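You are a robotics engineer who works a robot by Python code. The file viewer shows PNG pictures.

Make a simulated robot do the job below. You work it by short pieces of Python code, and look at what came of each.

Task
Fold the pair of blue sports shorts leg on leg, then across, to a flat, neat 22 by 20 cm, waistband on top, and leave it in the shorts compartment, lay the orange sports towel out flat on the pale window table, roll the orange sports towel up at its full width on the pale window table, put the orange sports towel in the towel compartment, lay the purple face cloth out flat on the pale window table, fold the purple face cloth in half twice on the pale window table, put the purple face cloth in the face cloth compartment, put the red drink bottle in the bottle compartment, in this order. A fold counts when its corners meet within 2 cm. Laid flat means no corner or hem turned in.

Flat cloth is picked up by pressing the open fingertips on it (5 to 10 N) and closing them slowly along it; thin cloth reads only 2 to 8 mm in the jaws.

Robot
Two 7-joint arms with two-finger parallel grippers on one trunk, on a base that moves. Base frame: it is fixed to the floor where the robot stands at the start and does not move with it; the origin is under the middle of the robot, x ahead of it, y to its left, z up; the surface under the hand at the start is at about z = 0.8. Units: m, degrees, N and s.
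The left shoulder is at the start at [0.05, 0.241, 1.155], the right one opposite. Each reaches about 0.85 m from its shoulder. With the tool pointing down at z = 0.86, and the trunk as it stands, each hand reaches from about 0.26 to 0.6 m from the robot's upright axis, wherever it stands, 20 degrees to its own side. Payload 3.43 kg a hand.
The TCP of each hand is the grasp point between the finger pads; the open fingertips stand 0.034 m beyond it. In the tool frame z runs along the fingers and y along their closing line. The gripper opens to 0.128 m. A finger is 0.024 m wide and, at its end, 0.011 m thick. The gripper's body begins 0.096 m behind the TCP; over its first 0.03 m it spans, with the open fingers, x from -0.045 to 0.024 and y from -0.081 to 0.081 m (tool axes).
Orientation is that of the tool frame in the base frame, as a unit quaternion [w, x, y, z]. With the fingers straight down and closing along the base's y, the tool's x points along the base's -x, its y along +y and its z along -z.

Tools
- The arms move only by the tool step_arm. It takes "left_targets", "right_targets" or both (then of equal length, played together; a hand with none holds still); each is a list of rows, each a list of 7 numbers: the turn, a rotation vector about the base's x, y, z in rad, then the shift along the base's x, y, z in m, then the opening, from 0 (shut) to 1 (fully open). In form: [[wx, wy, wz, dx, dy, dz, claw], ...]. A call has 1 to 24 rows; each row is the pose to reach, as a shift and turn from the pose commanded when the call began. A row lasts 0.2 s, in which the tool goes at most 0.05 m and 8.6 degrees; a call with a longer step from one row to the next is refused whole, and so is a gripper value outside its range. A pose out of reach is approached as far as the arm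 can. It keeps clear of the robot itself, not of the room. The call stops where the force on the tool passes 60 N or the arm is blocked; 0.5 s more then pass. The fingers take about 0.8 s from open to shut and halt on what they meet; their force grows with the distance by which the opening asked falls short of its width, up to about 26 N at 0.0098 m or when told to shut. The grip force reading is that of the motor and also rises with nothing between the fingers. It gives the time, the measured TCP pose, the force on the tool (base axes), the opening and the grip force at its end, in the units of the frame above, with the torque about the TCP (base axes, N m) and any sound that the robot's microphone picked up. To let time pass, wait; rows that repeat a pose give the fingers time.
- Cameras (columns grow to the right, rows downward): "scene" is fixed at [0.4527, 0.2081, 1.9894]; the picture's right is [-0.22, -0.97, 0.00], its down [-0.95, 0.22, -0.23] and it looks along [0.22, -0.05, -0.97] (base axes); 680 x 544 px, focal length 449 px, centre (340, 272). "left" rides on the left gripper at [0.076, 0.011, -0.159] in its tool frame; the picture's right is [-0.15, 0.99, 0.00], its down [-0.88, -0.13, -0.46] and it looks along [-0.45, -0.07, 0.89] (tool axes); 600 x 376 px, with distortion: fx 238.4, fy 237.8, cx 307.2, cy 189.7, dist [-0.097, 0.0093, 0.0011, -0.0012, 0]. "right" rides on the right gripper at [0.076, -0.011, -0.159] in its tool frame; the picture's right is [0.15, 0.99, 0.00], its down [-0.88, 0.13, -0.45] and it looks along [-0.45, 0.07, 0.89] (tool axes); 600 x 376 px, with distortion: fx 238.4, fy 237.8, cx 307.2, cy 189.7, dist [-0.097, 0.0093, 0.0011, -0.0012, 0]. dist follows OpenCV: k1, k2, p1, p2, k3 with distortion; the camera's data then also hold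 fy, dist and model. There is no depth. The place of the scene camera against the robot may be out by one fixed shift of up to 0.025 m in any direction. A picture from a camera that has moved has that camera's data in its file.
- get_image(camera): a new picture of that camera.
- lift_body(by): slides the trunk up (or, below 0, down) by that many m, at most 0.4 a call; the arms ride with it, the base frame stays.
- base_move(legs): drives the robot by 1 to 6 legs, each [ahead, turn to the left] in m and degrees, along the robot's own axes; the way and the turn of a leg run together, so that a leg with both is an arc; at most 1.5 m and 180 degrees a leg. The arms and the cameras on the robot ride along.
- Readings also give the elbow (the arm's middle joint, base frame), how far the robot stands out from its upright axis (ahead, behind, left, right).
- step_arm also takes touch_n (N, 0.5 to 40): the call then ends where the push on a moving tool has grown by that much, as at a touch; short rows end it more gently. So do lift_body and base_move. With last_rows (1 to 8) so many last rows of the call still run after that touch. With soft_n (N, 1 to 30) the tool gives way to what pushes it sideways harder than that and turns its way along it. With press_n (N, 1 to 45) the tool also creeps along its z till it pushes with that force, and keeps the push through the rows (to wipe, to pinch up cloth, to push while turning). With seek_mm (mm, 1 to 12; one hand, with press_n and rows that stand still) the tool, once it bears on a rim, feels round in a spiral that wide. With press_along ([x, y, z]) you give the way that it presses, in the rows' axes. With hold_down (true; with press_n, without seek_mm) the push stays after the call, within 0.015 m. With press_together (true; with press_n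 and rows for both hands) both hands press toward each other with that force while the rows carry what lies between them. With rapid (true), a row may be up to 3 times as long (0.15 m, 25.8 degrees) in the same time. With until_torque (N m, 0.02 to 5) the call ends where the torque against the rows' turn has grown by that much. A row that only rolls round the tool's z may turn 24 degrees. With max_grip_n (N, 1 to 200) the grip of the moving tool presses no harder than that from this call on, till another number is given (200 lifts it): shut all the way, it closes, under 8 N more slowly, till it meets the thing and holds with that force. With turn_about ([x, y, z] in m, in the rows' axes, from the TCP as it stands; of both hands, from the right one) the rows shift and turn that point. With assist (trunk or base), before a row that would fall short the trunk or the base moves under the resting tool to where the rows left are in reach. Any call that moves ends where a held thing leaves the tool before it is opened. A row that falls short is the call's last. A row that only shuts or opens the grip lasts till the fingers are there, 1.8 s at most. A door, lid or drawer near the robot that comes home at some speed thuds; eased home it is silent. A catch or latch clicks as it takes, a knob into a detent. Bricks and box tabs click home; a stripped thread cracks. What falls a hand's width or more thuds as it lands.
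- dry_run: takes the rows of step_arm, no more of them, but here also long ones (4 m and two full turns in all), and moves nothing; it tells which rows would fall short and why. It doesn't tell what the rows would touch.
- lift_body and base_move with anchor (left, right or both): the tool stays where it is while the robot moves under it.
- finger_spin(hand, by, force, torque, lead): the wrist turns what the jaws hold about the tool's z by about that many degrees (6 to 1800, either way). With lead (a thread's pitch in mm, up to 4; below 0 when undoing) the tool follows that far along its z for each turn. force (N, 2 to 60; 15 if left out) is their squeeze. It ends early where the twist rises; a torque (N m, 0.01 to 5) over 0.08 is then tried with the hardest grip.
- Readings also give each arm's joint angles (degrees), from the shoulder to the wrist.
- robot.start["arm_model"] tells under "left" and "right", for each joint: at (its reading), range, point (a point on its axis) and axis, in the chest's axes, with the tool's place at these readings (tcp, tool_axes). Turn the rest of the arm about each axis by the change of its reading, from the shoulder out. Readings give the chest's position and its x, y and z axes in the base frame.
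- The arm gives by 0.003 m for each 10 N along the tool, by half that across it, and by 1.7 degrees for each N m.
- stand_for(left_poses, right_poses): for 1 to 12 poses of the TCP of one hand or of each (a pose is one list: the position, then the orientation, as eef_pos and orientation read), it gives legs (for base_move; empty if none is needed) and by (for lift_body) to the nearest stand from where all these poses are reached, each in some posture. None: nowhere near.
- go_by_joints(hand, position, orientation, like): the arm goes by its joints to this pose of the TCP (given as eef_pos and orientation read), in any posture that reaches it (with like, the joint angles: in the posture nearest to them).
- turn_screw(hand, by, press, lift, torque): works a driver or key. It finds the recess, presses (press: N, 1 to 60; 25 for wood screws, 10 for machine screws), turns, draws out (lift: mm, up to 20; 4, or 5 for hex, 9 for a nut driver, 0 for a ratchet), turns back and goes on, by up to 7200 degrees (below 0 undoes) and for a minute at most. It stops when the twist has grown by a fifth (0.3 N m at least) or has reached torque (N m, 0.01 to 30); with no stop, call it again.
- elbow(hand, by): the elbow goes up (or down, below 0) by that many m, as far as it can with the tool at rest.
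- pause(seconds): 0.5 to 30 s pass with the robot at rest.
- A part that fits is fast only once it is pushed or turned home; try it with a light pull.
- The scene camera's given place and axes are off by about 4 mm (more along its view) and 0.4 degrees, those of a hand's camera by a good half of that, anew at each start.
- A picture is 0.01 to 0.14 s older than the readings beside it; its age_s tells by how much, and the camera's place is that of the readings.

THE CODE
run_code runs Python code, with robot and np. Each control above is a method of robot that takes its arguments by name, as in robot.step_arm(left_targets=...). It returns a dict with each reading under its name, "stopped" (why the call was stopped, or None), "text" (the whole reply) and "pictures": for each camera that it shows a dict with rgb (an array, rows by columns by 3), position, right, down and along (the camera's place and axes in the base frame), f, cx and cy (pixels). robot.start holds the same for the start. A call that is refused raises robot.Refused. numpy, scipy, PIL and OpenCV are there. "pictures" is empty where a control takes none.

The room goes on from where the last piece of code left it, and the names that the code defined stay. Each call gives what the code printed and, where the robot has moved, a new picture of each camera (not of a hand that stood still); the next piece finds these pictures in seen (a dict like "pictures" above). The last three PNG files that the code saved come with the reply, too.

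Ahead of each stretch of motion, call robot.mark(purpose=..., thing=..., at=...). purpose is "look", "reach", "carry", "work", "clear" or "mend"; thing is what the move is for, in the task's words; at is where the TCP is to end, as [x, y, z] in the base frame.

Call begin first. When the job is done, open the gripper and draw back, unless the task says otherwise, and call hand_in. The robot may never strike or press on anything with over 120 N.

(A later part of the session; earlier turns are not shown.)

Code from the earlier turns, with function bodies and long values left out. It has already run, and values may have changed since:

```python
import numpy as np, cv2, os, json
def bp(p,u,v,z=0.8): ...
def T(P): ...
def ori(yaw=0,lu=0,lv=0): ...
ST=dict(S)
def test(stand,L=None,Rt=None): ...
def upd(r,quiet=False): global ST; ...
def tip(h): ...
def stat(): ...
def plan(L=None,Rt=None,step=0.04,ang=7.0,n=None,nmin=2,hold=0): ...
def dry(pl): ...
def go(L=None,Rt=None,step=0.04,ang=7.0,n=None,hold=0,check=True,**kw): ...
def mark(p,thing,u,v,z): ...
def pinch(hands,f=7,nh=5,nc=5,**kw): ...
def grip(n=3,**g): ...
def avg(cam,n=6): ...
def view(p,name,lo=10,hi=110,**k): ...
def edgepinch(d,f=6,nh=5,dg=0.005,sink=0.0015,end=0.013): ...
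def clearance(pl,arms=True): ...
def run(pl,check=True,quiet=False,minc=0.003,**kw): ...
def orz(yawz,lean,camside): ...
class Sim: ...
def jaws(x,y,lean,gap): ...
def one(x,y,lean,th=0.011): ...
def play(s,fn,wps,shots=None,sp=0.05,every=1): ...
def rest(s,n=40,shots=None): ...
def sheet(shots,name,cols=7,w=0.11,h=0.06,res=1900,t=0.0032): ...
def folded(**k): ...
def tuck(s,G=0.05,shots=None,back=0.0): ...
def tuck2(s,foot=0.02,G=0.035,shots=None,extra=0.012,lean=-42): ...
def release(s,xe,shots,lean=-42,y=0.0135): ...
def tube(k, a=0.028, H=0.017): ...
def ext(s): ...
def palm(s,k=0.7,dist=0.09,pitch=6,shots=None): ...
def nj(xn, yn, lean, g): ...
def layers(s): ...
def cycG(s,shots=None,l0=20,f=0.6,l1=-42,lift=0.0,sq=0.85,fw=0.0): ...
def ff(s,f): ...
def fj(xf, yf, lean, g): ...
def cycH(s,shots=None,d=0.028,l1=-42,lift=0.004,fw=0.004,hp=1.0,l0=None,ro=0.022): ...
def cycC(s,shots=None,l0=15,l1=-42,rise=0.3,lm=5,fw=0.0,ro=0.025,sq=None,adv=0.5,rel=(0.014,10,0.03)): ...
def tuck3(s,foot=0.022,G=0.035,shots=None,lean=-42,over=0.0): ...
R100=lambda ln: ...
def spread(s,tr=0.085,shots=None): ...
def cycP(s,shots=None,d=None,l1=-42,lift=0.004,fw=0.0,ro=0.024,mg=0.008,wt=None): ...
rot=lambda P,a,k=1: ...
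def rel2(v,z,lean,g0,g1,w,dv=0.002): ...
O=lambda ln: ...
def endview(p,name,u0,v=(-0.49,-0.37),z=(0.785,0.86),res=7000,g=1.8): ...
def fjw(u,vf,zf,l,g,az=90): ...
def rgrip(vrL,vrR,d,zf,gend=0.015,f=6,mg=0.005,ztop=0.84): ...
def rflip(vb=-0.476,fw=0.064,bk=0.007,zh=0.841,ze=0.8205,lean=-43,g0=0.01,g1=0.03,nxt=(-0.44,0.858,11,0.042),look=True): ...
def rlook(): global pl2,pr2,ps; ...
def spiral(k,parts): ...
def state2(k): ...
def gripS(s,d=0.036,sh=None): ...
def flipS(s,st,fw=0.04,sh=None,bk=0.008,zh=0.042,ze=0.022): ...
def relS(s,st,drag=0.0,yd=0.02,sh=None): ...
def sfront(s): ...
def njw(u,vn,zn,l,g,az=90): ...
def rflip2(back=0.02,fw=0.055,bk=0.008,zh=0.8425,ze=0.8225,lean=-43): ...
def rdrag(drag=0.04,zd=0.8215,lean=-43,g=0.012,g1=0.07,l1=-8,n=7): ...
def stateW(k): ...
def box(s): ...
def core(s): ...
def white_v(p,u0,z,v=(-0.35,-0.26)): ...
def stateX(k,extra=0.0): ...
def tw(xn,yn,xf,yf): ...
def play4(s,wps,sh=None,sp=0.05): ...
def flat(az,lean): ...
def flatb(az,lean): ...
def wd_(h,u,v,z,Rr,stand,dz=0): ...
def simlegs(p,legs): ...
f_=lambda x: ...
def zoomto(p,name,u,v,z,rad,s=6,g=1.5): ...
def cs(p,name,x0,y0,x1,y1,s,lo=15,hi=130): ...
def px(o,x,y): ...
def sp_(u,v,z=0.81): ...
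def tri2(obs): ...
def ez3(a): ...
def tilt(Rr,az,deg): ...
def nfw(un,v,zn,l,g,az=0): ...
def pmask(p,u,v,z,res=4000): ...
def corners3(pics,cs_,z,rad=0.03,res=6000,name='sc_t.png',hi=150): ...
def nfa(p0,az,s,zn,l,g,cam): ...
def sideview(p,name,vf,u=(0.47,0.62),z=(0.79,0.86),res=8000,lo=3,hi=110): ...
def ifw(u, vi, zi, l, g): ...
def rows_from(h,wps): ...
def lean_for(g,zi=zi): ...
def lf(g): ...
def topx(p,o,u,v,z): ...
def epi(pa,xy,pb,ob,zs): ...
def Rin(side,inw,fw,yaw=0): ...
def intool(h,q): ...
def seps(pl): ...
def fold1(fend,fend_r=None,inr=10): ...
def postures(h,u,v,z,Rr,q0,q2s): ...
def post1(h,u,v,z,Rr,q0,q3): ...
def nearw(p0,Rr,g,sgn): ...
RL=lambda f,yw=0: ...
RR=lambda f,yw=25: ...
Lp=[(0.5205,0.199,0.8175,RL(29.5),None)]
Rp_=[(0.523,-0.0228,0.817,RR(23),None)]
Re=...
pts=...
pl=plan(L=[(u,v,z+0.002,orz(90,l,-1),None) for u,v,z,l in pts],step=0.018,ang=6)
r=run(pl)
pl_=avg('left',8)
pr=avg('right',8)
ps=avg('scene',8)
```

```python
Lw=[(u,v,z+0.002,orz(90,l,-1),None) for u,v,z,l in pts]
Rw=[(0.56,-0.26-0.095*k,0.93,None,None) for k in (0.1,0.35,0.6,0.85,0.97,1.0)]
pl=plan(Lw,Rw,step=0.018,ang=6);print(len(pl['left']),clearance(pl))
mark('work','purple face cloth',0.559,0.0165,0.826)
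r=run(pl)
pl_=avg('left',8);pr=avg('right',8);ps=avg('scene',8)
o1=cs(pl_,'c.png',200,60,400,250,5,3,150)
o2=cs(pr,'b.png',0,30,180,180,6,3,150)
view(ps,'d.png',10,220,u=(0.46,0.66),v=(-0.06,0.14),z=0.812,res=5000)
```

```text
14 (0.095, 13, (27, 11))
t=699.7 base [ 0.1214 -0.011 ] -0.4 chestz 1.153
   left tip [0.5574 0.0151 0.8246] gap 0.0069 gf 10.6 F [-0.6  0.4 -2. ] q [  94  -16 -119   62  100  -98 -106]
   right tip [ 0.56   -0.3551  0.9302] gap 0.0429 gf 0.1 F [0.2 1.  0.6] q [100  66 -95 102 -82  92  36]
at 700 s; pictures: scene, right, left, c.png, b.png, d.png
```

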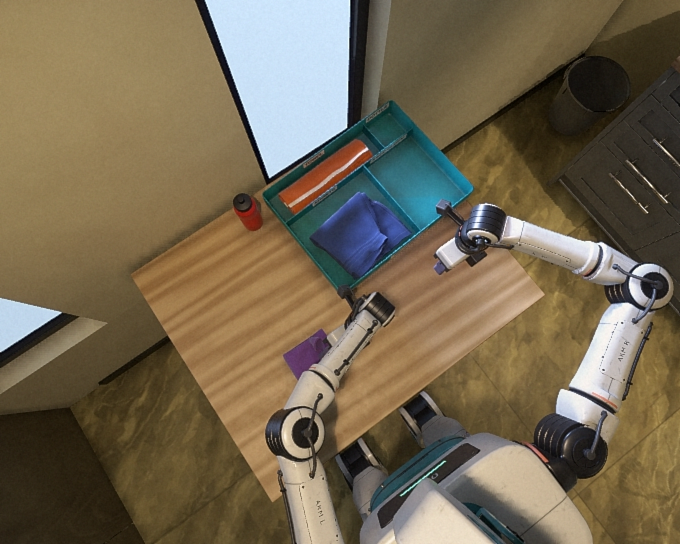

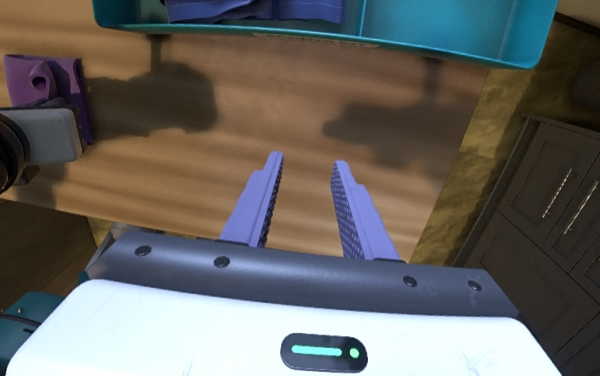

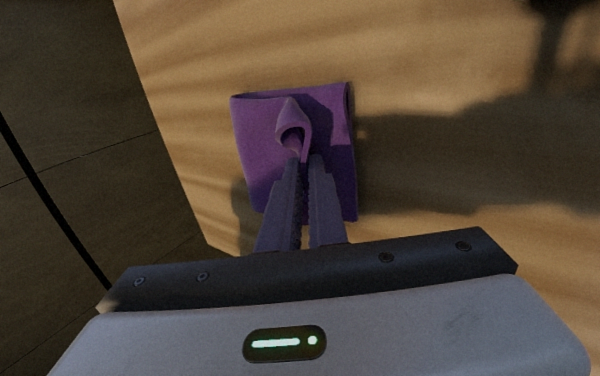

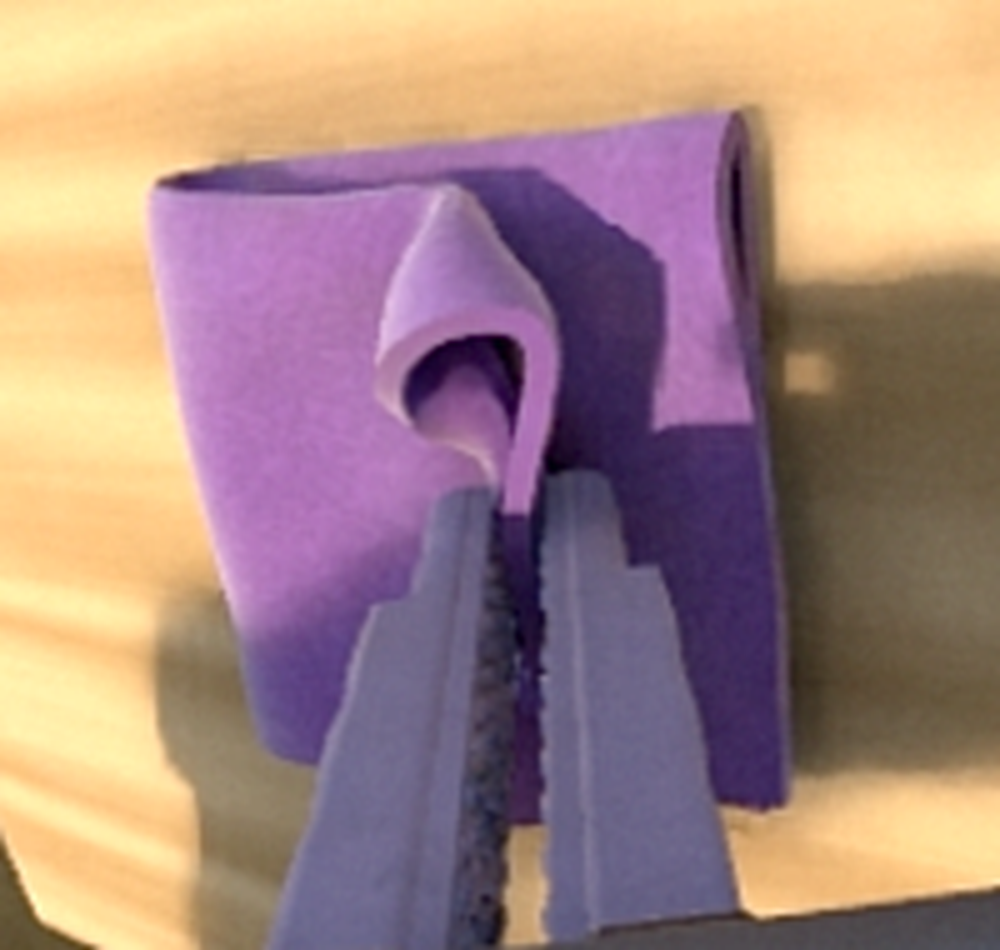

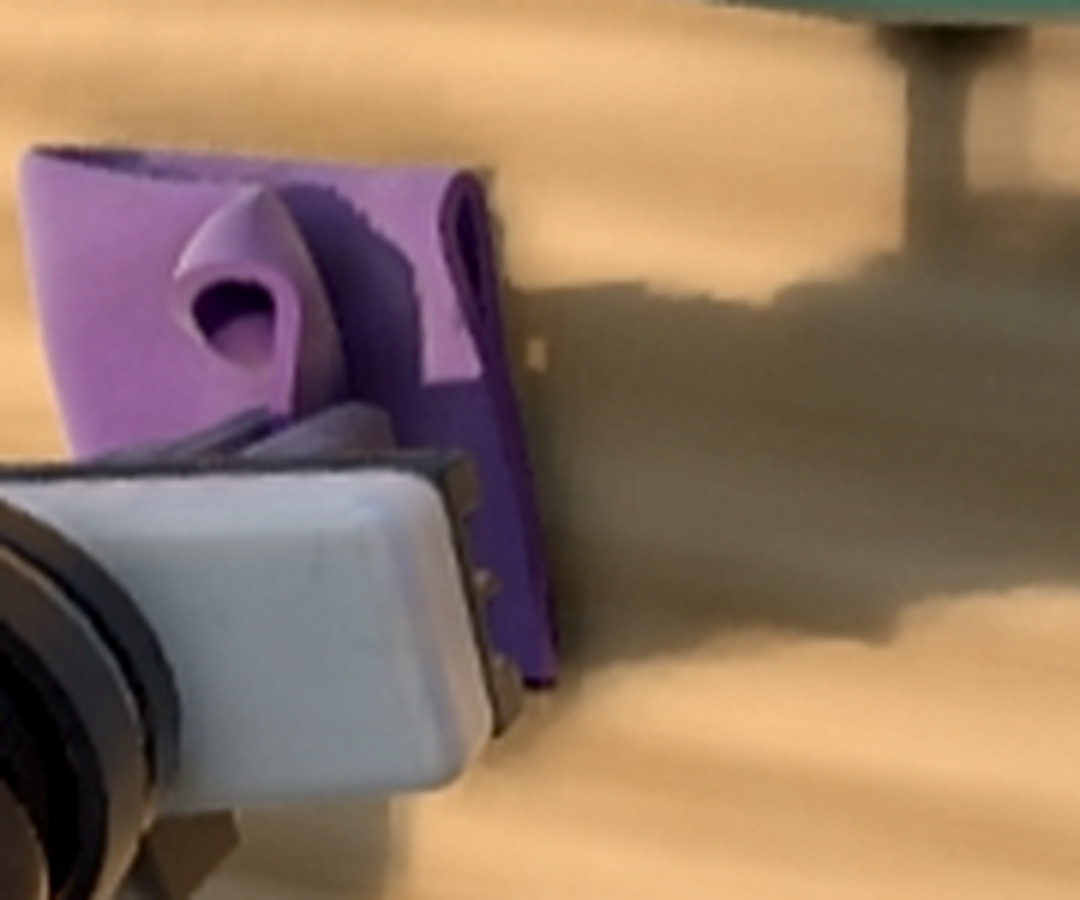

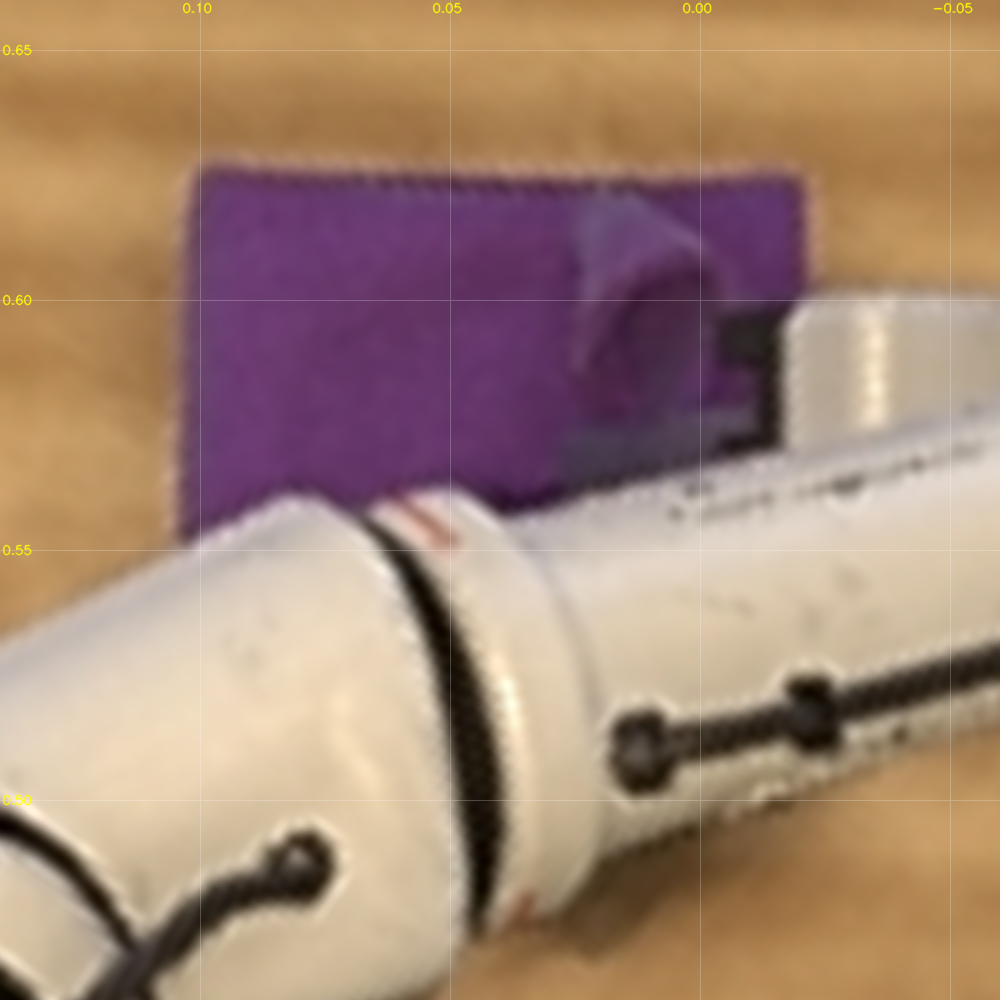

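```python
print('fold near end',T(bp(pl_,*px(o1,255,720),0.815)).round(4))
t_=tip('left');g0=ST['left_finger_gap'];p0=(t_[0],t_[1]-g0/2*np.cos(np.radians(33)));zn=t_[2]-g0/2*np.sin(np.radians(33));print(p0,zn)
seq=[(0,zn,33,0.015),(0,zn,33,0.023),(0,zn,32.5,0.030),(-0.010,0.8215,30,0.030),(-0.022,0.821,26,0.030),(-0.034,0.8205,21,0.030),(-0.046,0.820,15,0.030),(-0.058,0.8205,10,0.030),(-0.069,0.8225,6,0.030),(-0.076,0.835,3,0.030),(-0.076,0.86,0,0.030)]
mark('clear','purple face cloth',0.557,-0.049,0.86)
r=run(rows_from('left',[nfa(p0,90,s,z,l,g,-1) for s,z,l,g in seq]))
pl_=avg('left',16);pr=avg('right',16);ps=avg('scene',8)
o1=cs(pl_,'c.png',140,60,340,250,5,3,170)
o2=cs(pr,'b.png',0,30,180,180,6,3,150)
view(ps,'d.png',10,220,u=(0.46,0.66),v=(-0.06,0.14),z=0.812,res=5000)
```

```text
fold near end [0.4948 0.1174 0.815 ]
(np.float64(0.5573697201099436), np.float64(0.012190778921026189)) 0.8227146139722232
t=702.3 base [ 0.1214 -0.011 ] -0.4 chestz 1.1534
   left tip [ 0.5576 -0.0477  0.8603] gap 0.0300 gf 0.0 F [-0.8  0.2 -0.6] q [  99    4 -106   85  100  -76 -102]
   right tip [ 0.5599 -0.3553  0.9293] gap 0.0429 gf 0.0 F [-1.1  0.8  1.4] q [100  66 -95 103 -82  92  36]
at 702 s; pictures: scene, left, c.png, b.png, d.png
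```

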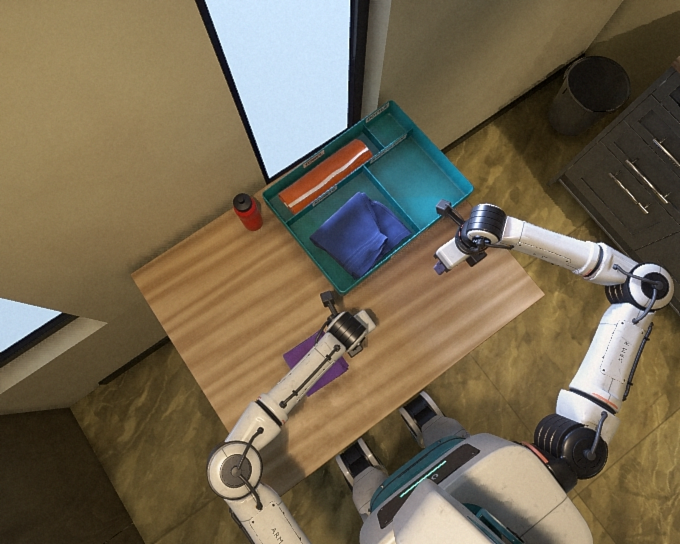

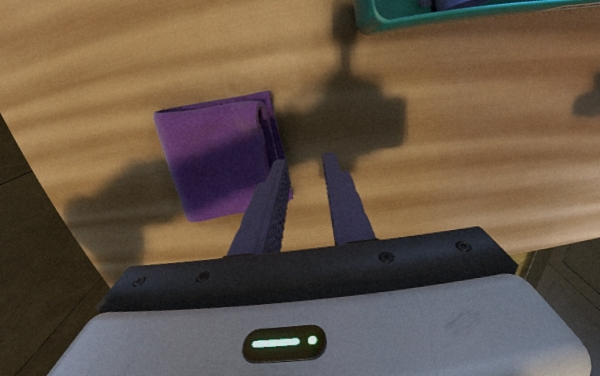

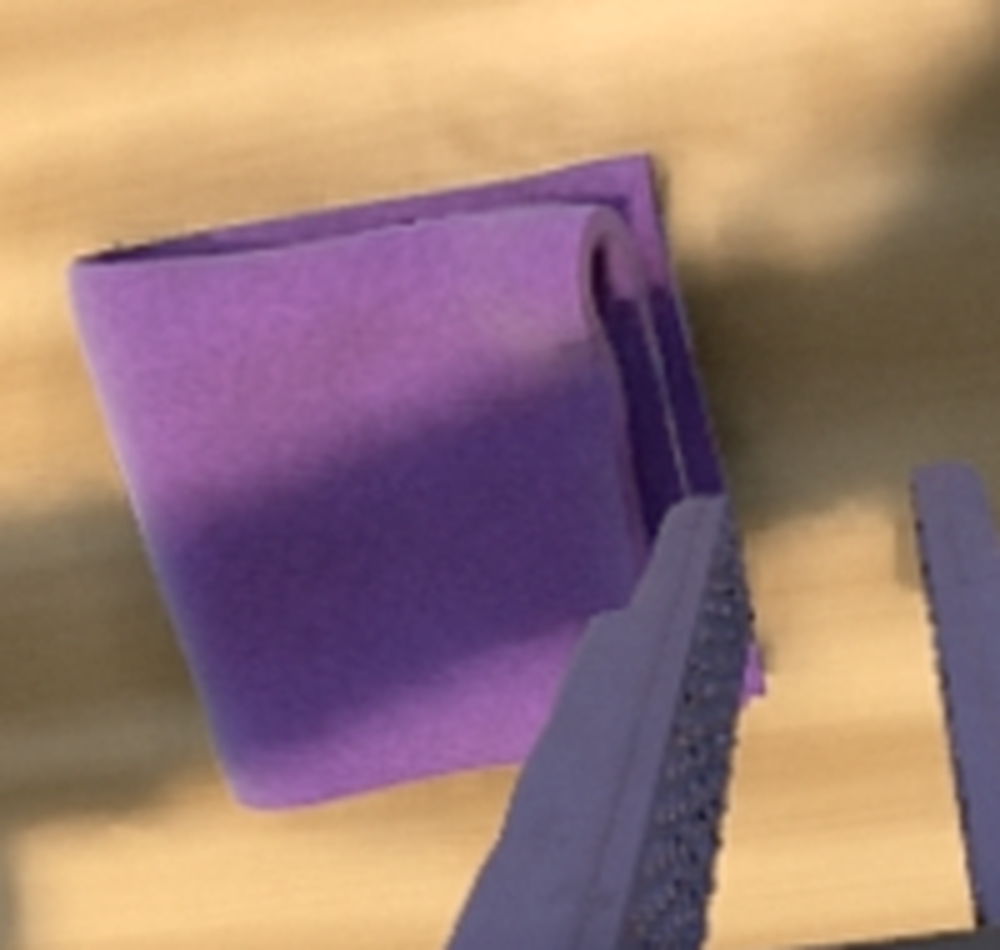

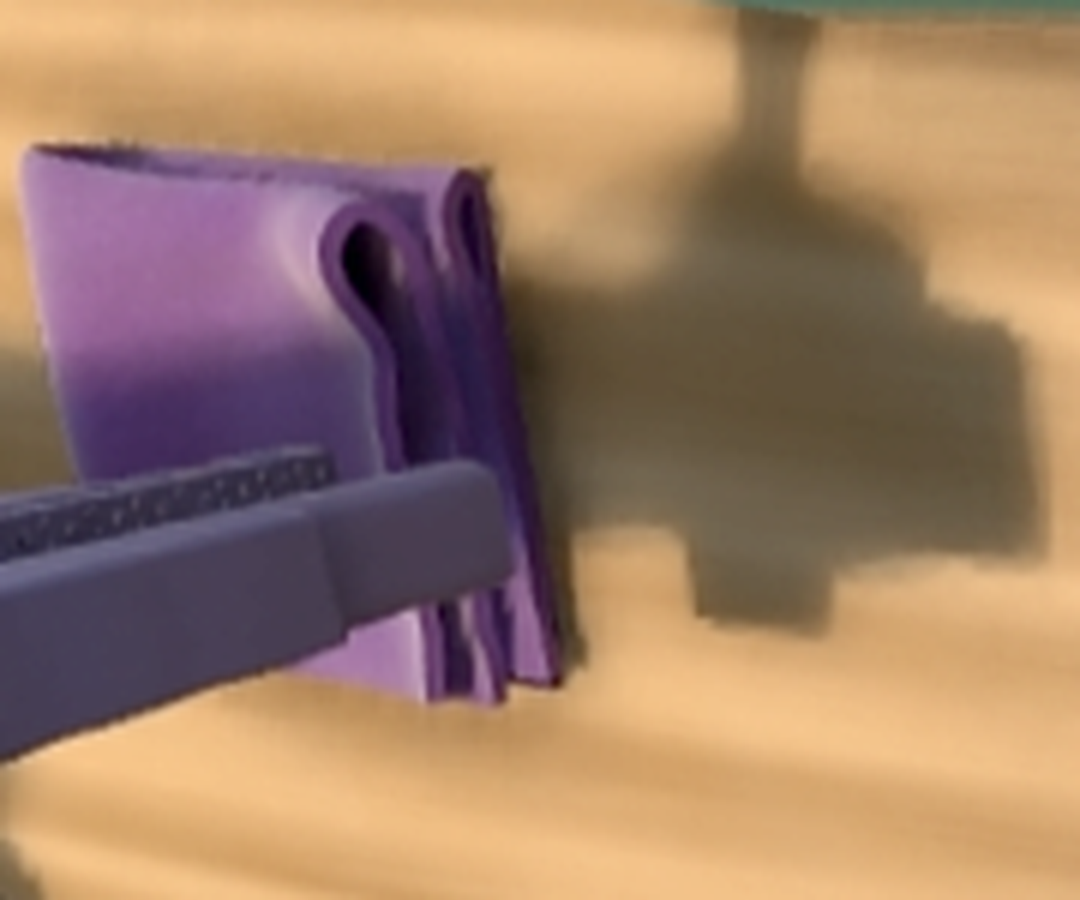

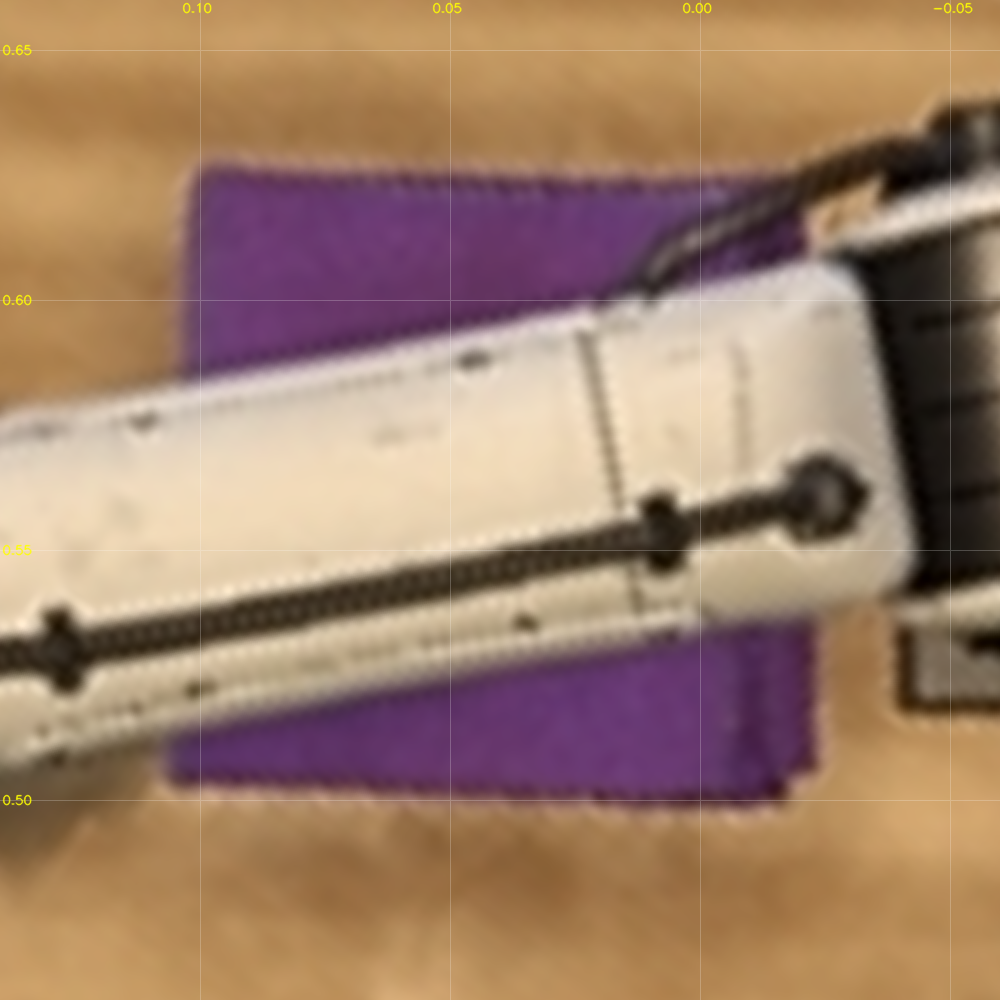

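```python
import inspect
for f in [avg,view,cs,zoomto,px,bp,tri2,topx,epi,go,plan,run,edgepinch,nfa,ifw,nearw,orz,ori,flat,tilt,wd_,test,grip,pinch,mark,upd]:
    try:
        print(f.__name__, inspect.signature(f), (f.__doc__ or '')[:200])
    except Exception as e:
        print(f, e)
stat()
ps=avg('scene',4); pl=avg('left',4); pr=avg('right',4)
view(ps,'s.png',0,255,u=(0.45,0.68),v=(-0.09,0.15),z=0.815,res=0.0003)
from PIL import Image
Image.fromarray(np.clip(pl['rgb'],0,255).astype(np.uint8)).resize((1200,752),Image.LANCZOS).save('l.png')
Image.fromarray(np.clip(pr['rgb'],0,255).astype(np.uint8)).resize((1200,752),Image.LANCZOS).save('r.png')
```

```text
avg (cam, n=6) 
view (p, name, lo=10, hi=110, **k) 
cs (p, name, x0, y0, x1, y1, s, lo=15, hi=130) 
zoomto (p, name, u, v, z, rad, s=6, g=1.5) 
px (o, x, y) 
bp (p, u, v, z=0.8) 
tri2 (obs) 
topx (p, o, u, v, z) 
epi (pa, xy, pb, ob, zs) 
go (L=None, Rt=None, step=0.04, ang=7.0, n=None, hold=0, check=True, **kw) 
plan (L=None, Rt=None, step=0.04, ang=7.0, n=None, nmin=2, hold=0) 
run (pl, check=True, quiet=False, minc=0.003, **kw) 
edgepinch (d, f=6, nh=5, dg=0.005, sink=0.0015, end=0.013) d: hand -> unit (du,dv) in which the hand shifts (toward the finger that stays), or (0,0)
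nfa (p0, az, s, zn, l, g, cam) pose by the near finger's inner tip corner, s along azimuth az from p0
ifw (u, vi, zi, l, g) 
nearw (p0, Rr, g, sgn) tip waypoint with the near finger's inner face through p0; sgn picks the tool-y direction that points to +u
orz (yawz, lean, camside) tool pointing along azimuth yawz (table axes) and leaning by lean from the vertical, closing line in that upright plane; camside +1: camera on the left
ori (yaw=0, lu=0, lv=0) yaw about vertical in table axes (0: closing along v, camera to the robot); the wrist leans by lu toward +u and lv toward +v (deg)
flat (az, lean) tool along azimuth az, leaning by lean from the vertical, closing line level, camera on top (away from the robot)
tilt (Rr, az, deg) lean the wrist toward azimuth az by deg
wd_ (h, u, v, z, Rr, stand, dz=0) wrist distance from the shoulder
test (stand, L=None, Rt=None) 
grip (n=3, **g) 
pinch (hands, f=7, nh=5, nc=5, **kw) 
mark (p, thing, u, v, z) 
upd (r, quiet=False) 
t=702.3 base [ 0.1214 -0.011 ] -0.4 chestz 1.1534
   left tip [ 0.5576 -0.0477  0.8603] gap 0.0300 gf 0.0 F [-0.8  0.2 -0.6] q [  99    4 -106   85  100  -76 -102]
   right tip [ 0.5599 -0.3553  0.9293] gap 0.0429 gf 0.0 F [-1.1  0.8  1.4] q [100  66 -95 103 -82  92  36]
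at 702 s; pictures: l.png, r.png
```

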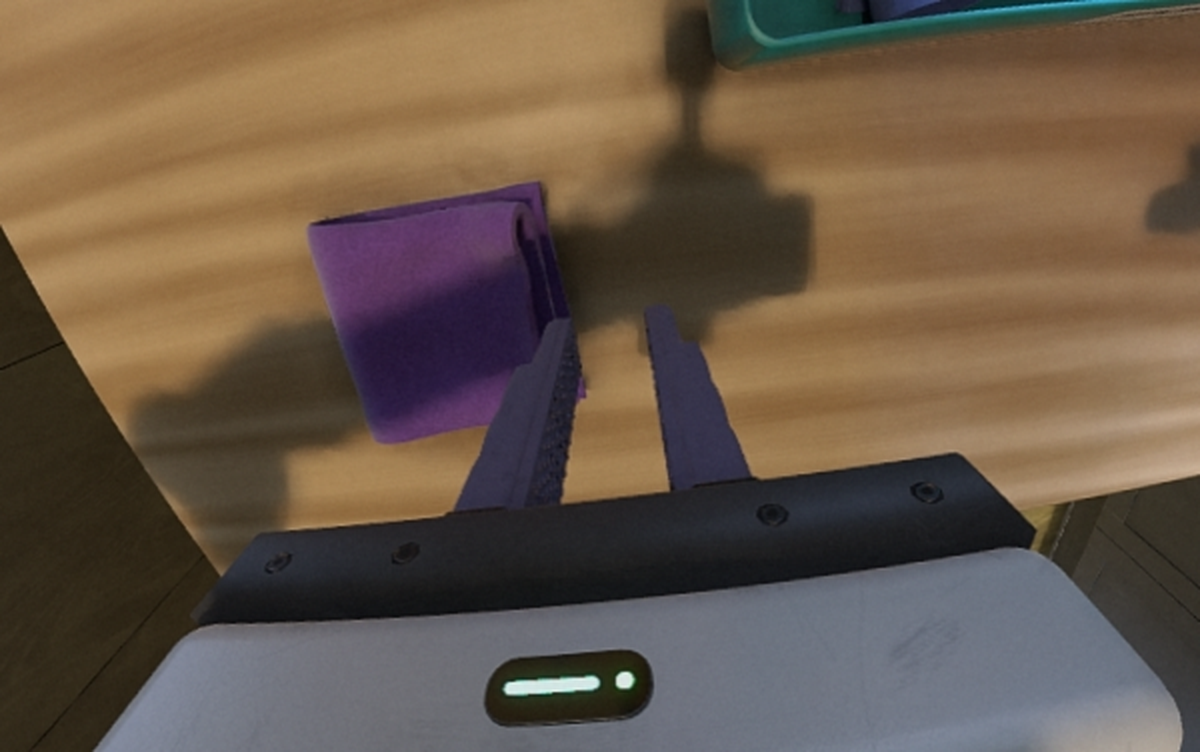

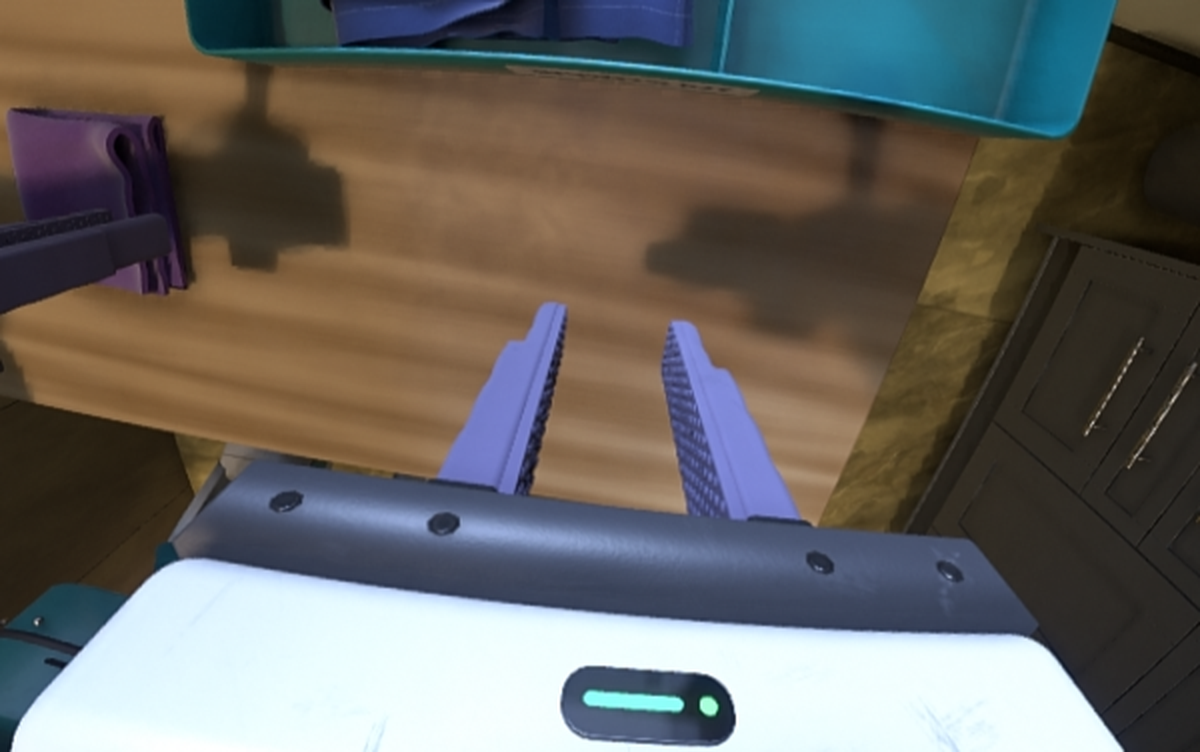

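```python
import dis
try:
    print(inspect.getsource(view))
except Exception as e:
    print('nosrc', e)
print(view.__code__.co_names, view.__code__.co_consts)
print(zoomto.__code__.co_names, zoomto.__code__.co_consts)
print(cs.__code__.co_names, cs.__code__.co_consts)
orr=cs(pr,'r.png',0,45,110,160,8,5,150)
osx=zoomto(ps,'s.png',0.56,0.03,0.81,45,s=10,g=1.5)
print(orr,osx)
```

```text
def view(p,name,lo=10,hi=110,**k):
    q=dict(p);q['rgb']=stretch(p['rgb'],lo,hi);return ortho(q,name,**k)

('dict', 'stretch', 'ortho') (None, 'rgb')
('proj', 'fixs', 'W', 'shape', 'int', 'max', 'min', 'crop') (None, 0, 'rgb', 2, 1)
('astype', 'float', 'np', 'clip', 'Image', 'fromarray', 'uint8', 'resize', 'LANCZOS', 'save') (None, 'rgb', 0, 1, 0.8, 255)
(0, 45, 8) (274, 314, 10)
at 702 s; pictures: r.png, s.png
```

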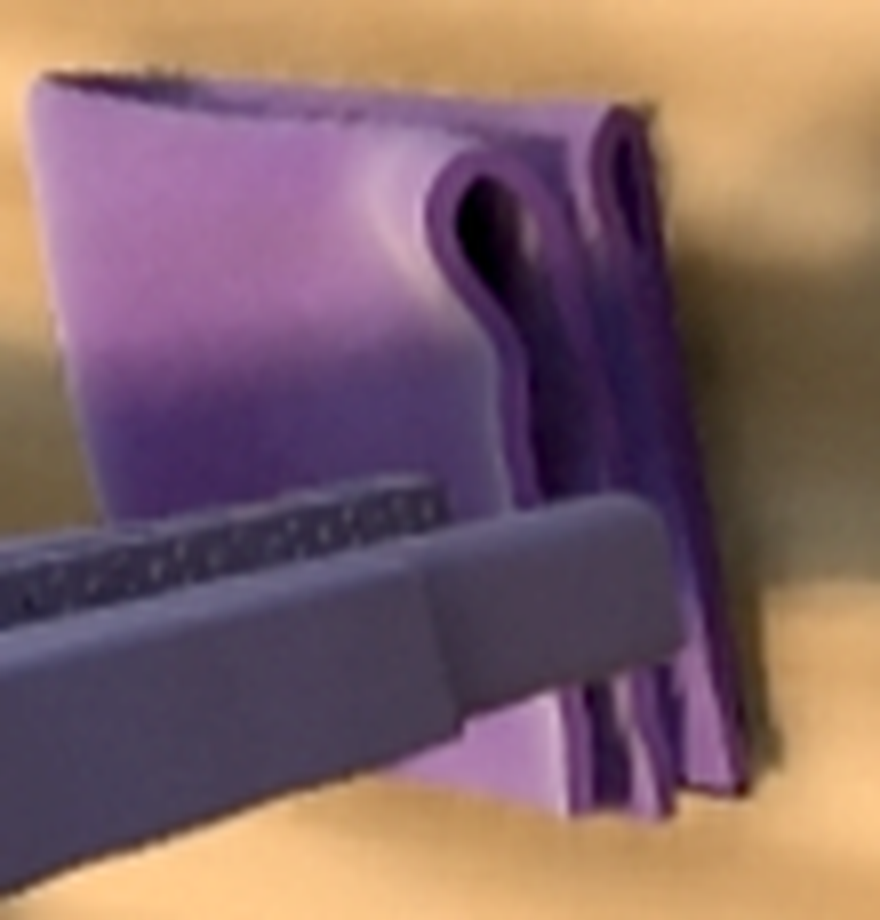

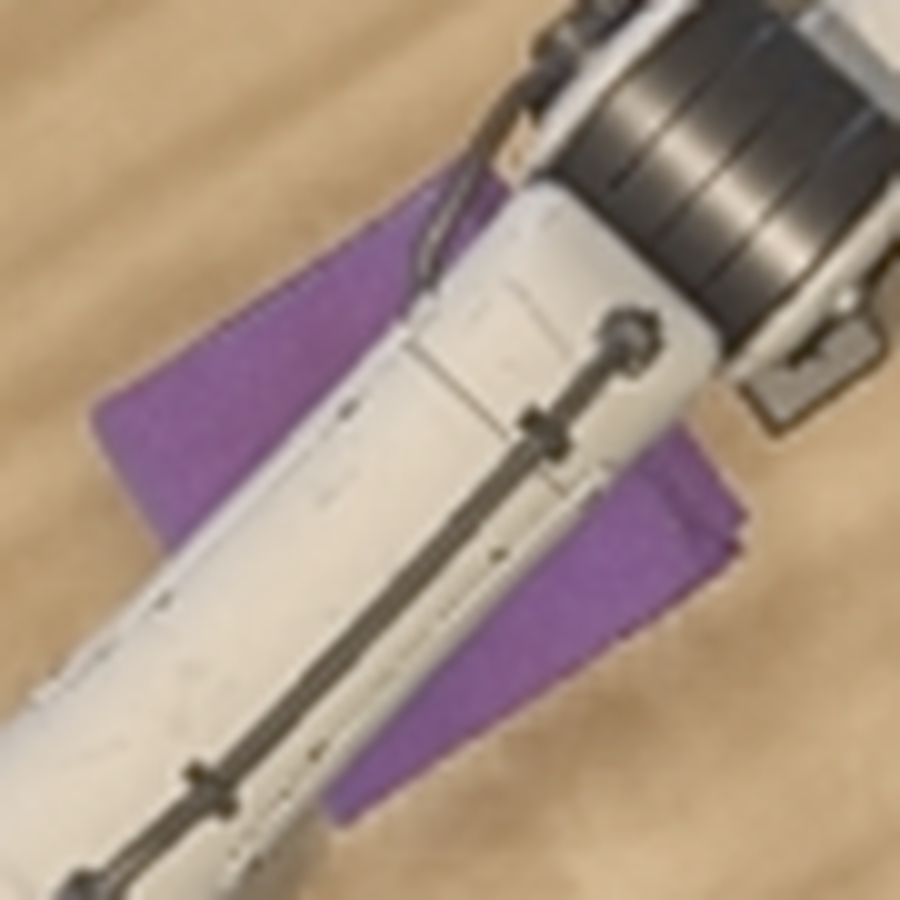

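```python
osx=zoomto(ps,'s.png',0.503,-0.012,0.81,14,s=32,g=1.7)
print(osx)
for nm,a in (('L4',(578,815)),('L3',(661,818)),('L2',(738,792))):
    print(nm)
    for z in (0.802,0.806,0.810,0.814,0.818,0.822):
        q=bp(pr,*px(orr,*a),z)
        print('  z',z,np.round(q,4),np.round(topx(ps,osx,q[0]+0.002,q[1]+0.002,z)))
```

```text
(331, 354, 32)
L4
  z 0.802 [0.4404 0.21   0.802 ] [-1401.  2844.]
  z 0.806 [0.4439 0.2064 0.806 ] [-1394.  2783.]
  z 0.81 [0.4475 0.2027 0.81  ] [-1386.  2722.]
  z 0.814 [0.451  0.1991 0.814 ] [-1379.  2660.]
  z 0.818 [0.4545 0.1955 0.818 ] [-1371.  2599.]
  z 0.822 [0.458  0.1918 0.822 ] [-1364.  2537.]
L3
  z 0.802 [0.4502 0.1915 0.802 ] [-1275.  2590.]
  z 0.806 [0.4536 0.1881 0.806 ] [-1269.  2532.]
  z 0.81 [0.457  0.1847 0.81  ] [-1262.  2473.]
  z 0.814 [0.4604 0.1813 0.814 ] [-1256.  2415.]
  z 0.818 [0.4638 0.1779 0.818 ] [-1250.  2356.]
  z 0.822 [0.4672 0.1745 0.822 ] [-1244.  2297.]
L2
  z 0.802 [0.4653 0.1757 0.802 ] [-1217.  2301.]
  z 0.806 [0.4685 0.1725 0.806 ] [-1211.  2246.]
  z 0.81 [0.4717 0.1693 0.81  ] [-1205.  2191.]
  z 0.814 [0.475  0.1661 0.814 ] [-1200.  2136.]
  z 0.818 [0.4782 0.1629 0.818 ] [-1194.  2080.]
  z 0.822 [0.4814 0.1597 0.822 ] [-1189.  2024.]
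at 702 s; pictures: s.png
```

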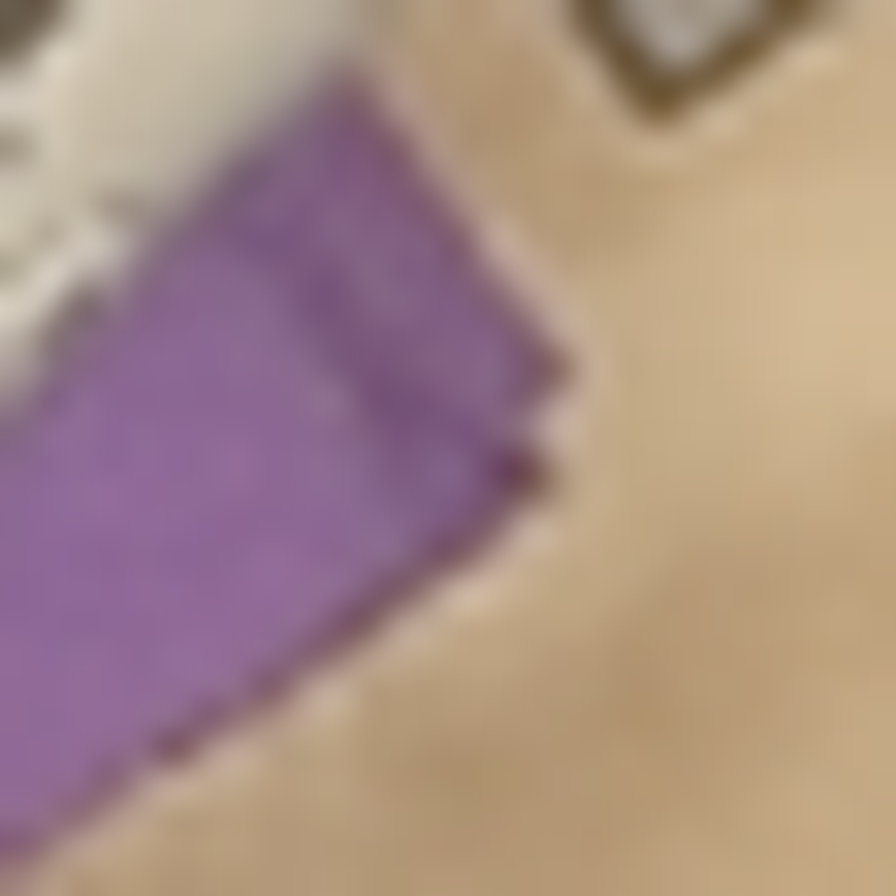

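```python
for nm,a,b in (('L4',(578,815),(425,560)),('L3',(661,818),(548,480)),('L2',(738,792),(570,372))):
    print(nm)
    for z in (0.802,0.806,0.810,0.814,0.818,0.822):
        q=T(bp(pr,*px(orr,*a),z))
        print('  z',z,np.round(q,4),np.round(topx(ps,osx,q[0]+0.002,q[1]+0.002,z)))
    print(tri2([(pr,px(orr,*a)),(ps,px(osx,*b))]))
```

```text
L4
  z 0.802 [0.4873 0.0246 0.802 ] [189. 917.]
  z 0.806 [0.4891 0.0199 0.806 ] [223. 862.]
  z 0.81 [0.491  0.0152 0.81  ] [258. 808.]
  z 0.814 [0.4929 0.0105 0.814 ] [292. 753.]
  z 0.818 [0.4947 0.0058 0.818 ] [327. 698.]
  z 0.822 [0.4966 0.0011 0.822 ] [361. 643.]
(array([ 0.5   , -0.0051,  0.8275]), [0.0009, 0.0009])
L3
  z 0.802 [0.4892 0.0038 0.802 ] [387. 741.]
  z 0.806 [ 0.491  -0.0007  0.806 ] [419. 689.]
  z 0.81 [ 0.4929 -0.0051  0.81  ] [451. 636.]
  z 0.814 [ 0.4947 -0.0096  0.814 ] [483. 584.]
  z 0.818 [ 0.4966 -0.014   0.818 ] [516. 531.]
  z 0.822 [ 0.4984 -0.0185  0.822 ] [549. 477.]
(array([ 0.4991, -0.0169,  0.821 ]), [0.0013, 0.0013])
L2
  z 0.802 [ 0.4971 -0.0166  0.802 ] [535. 509.]
  z 0.806 [ 0.4988 -0.0208  0.806 ] [565. 459.]
  z 0.81 [ 0.5006 -0.025   0.81  ] [596. 409.]
  z 0.814 [ 0.5023 -0.0292  0.814 ] [627. 359.]
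  z 0.818 [ 0.5041 -0.0334  0.818 ] [658. 308.]
  z 0.822 [ 0.5058 -0.0376  0.822 ] [689. 258.]
(array([ 0.5035, -0.0242,  0.8103]), [0.003, 0.003])
at 702 s; pictures: none, as the robot has not moved
```

```python
P0=(0.562,0.027);AZ=88
w1=nfa(P0,AZ,0,0.842,-5,0.09,-1)
print(np.round(w1[:3],4))
Lw=[(0.53,0.08,0.935,orz(90,0,-1),0.06),(0.47,0.27,0.975,orz(90,0,-1),0.09),(0.45,0.35,0.98,orz(90,0,-1),0.11)]
Rw=[(0.56,-0.22,0.925,orz(90,0,-1),0.06),(0.562,0.0,0.89,orz(AZ,-3,-1),0.085),w1]
pl_=plan(L=Lw,Rt=Rw)
print(len(pl_['left']),clearance(pl_),seps(pl_))
print(dry(pl_) if 'dry' in globals() else '')
```

```text
[0.5636 0.0718 0.8381]
12 (0.114, 6, (23, 12)) [0.31, 0.306, 0.304, 0.301, 0.298, 0.295, 0.292, 0.291, 0.294, 0.3, 0.314, 0.332]
every row is in reach
at 702 s; pictures: scene
```

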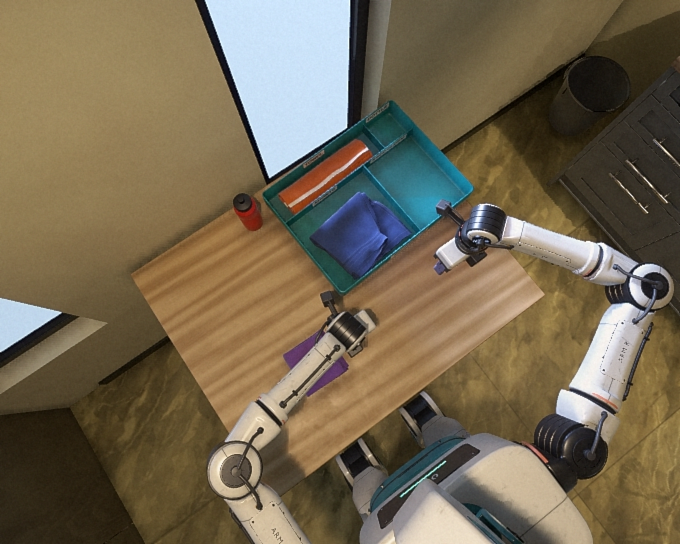

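```python
mark('reach','purple face cloth',w1[0],w1[1],w1[2]+0.034)
r=run(pl_)
stat()
ps=avg('scene',4); pl=avg('left',4); pr=avg('right',4)
orr=cs(pr,'r.png',150,40,450,260,4,5,160)
ol=cs(pl,'l.png',380,60,600,260,5,5,160)
osx=zoomto(ps,'s.png',0.56,0.03,0.81,45,s=10,g=1.5)
```

```text
t=705.1 base [ 0.1214 -0.011 ] -0.4 chestz 1.1529
   left tip [0.4493 0.3494 0.9796] gap 0.1098 gf 0.0 F [ 0.9  1.6 -0.2] q [ 118   82 -100  124  104 -103 -137]
   right tip [0.5634 0.0718 0.8383] gap 0.0897 gf 0.0 F [-0.2  0.3  1.1] q [  91   -9 -100   67  -86   86   77]
t=705.1 base [ 0.1214 -0.011 ] -0.4 chestz 1.1529
   left tip [0.4493 0.3494 0.9796] gap 0.1098 gf 0.0 F [ 0.9  1.6 -0.2] q [ 118   82 -100  124  104 -103 -137]
   right tip [0.5634 0.0718 0.8383] gap 0.0897 gf 0.0 F [-0.2  0.3  1.1] q [  91   -9 -100   67  -86   86   77]
at 705 s; pictures: scene, right, left, r.png, l.png, s.png
```

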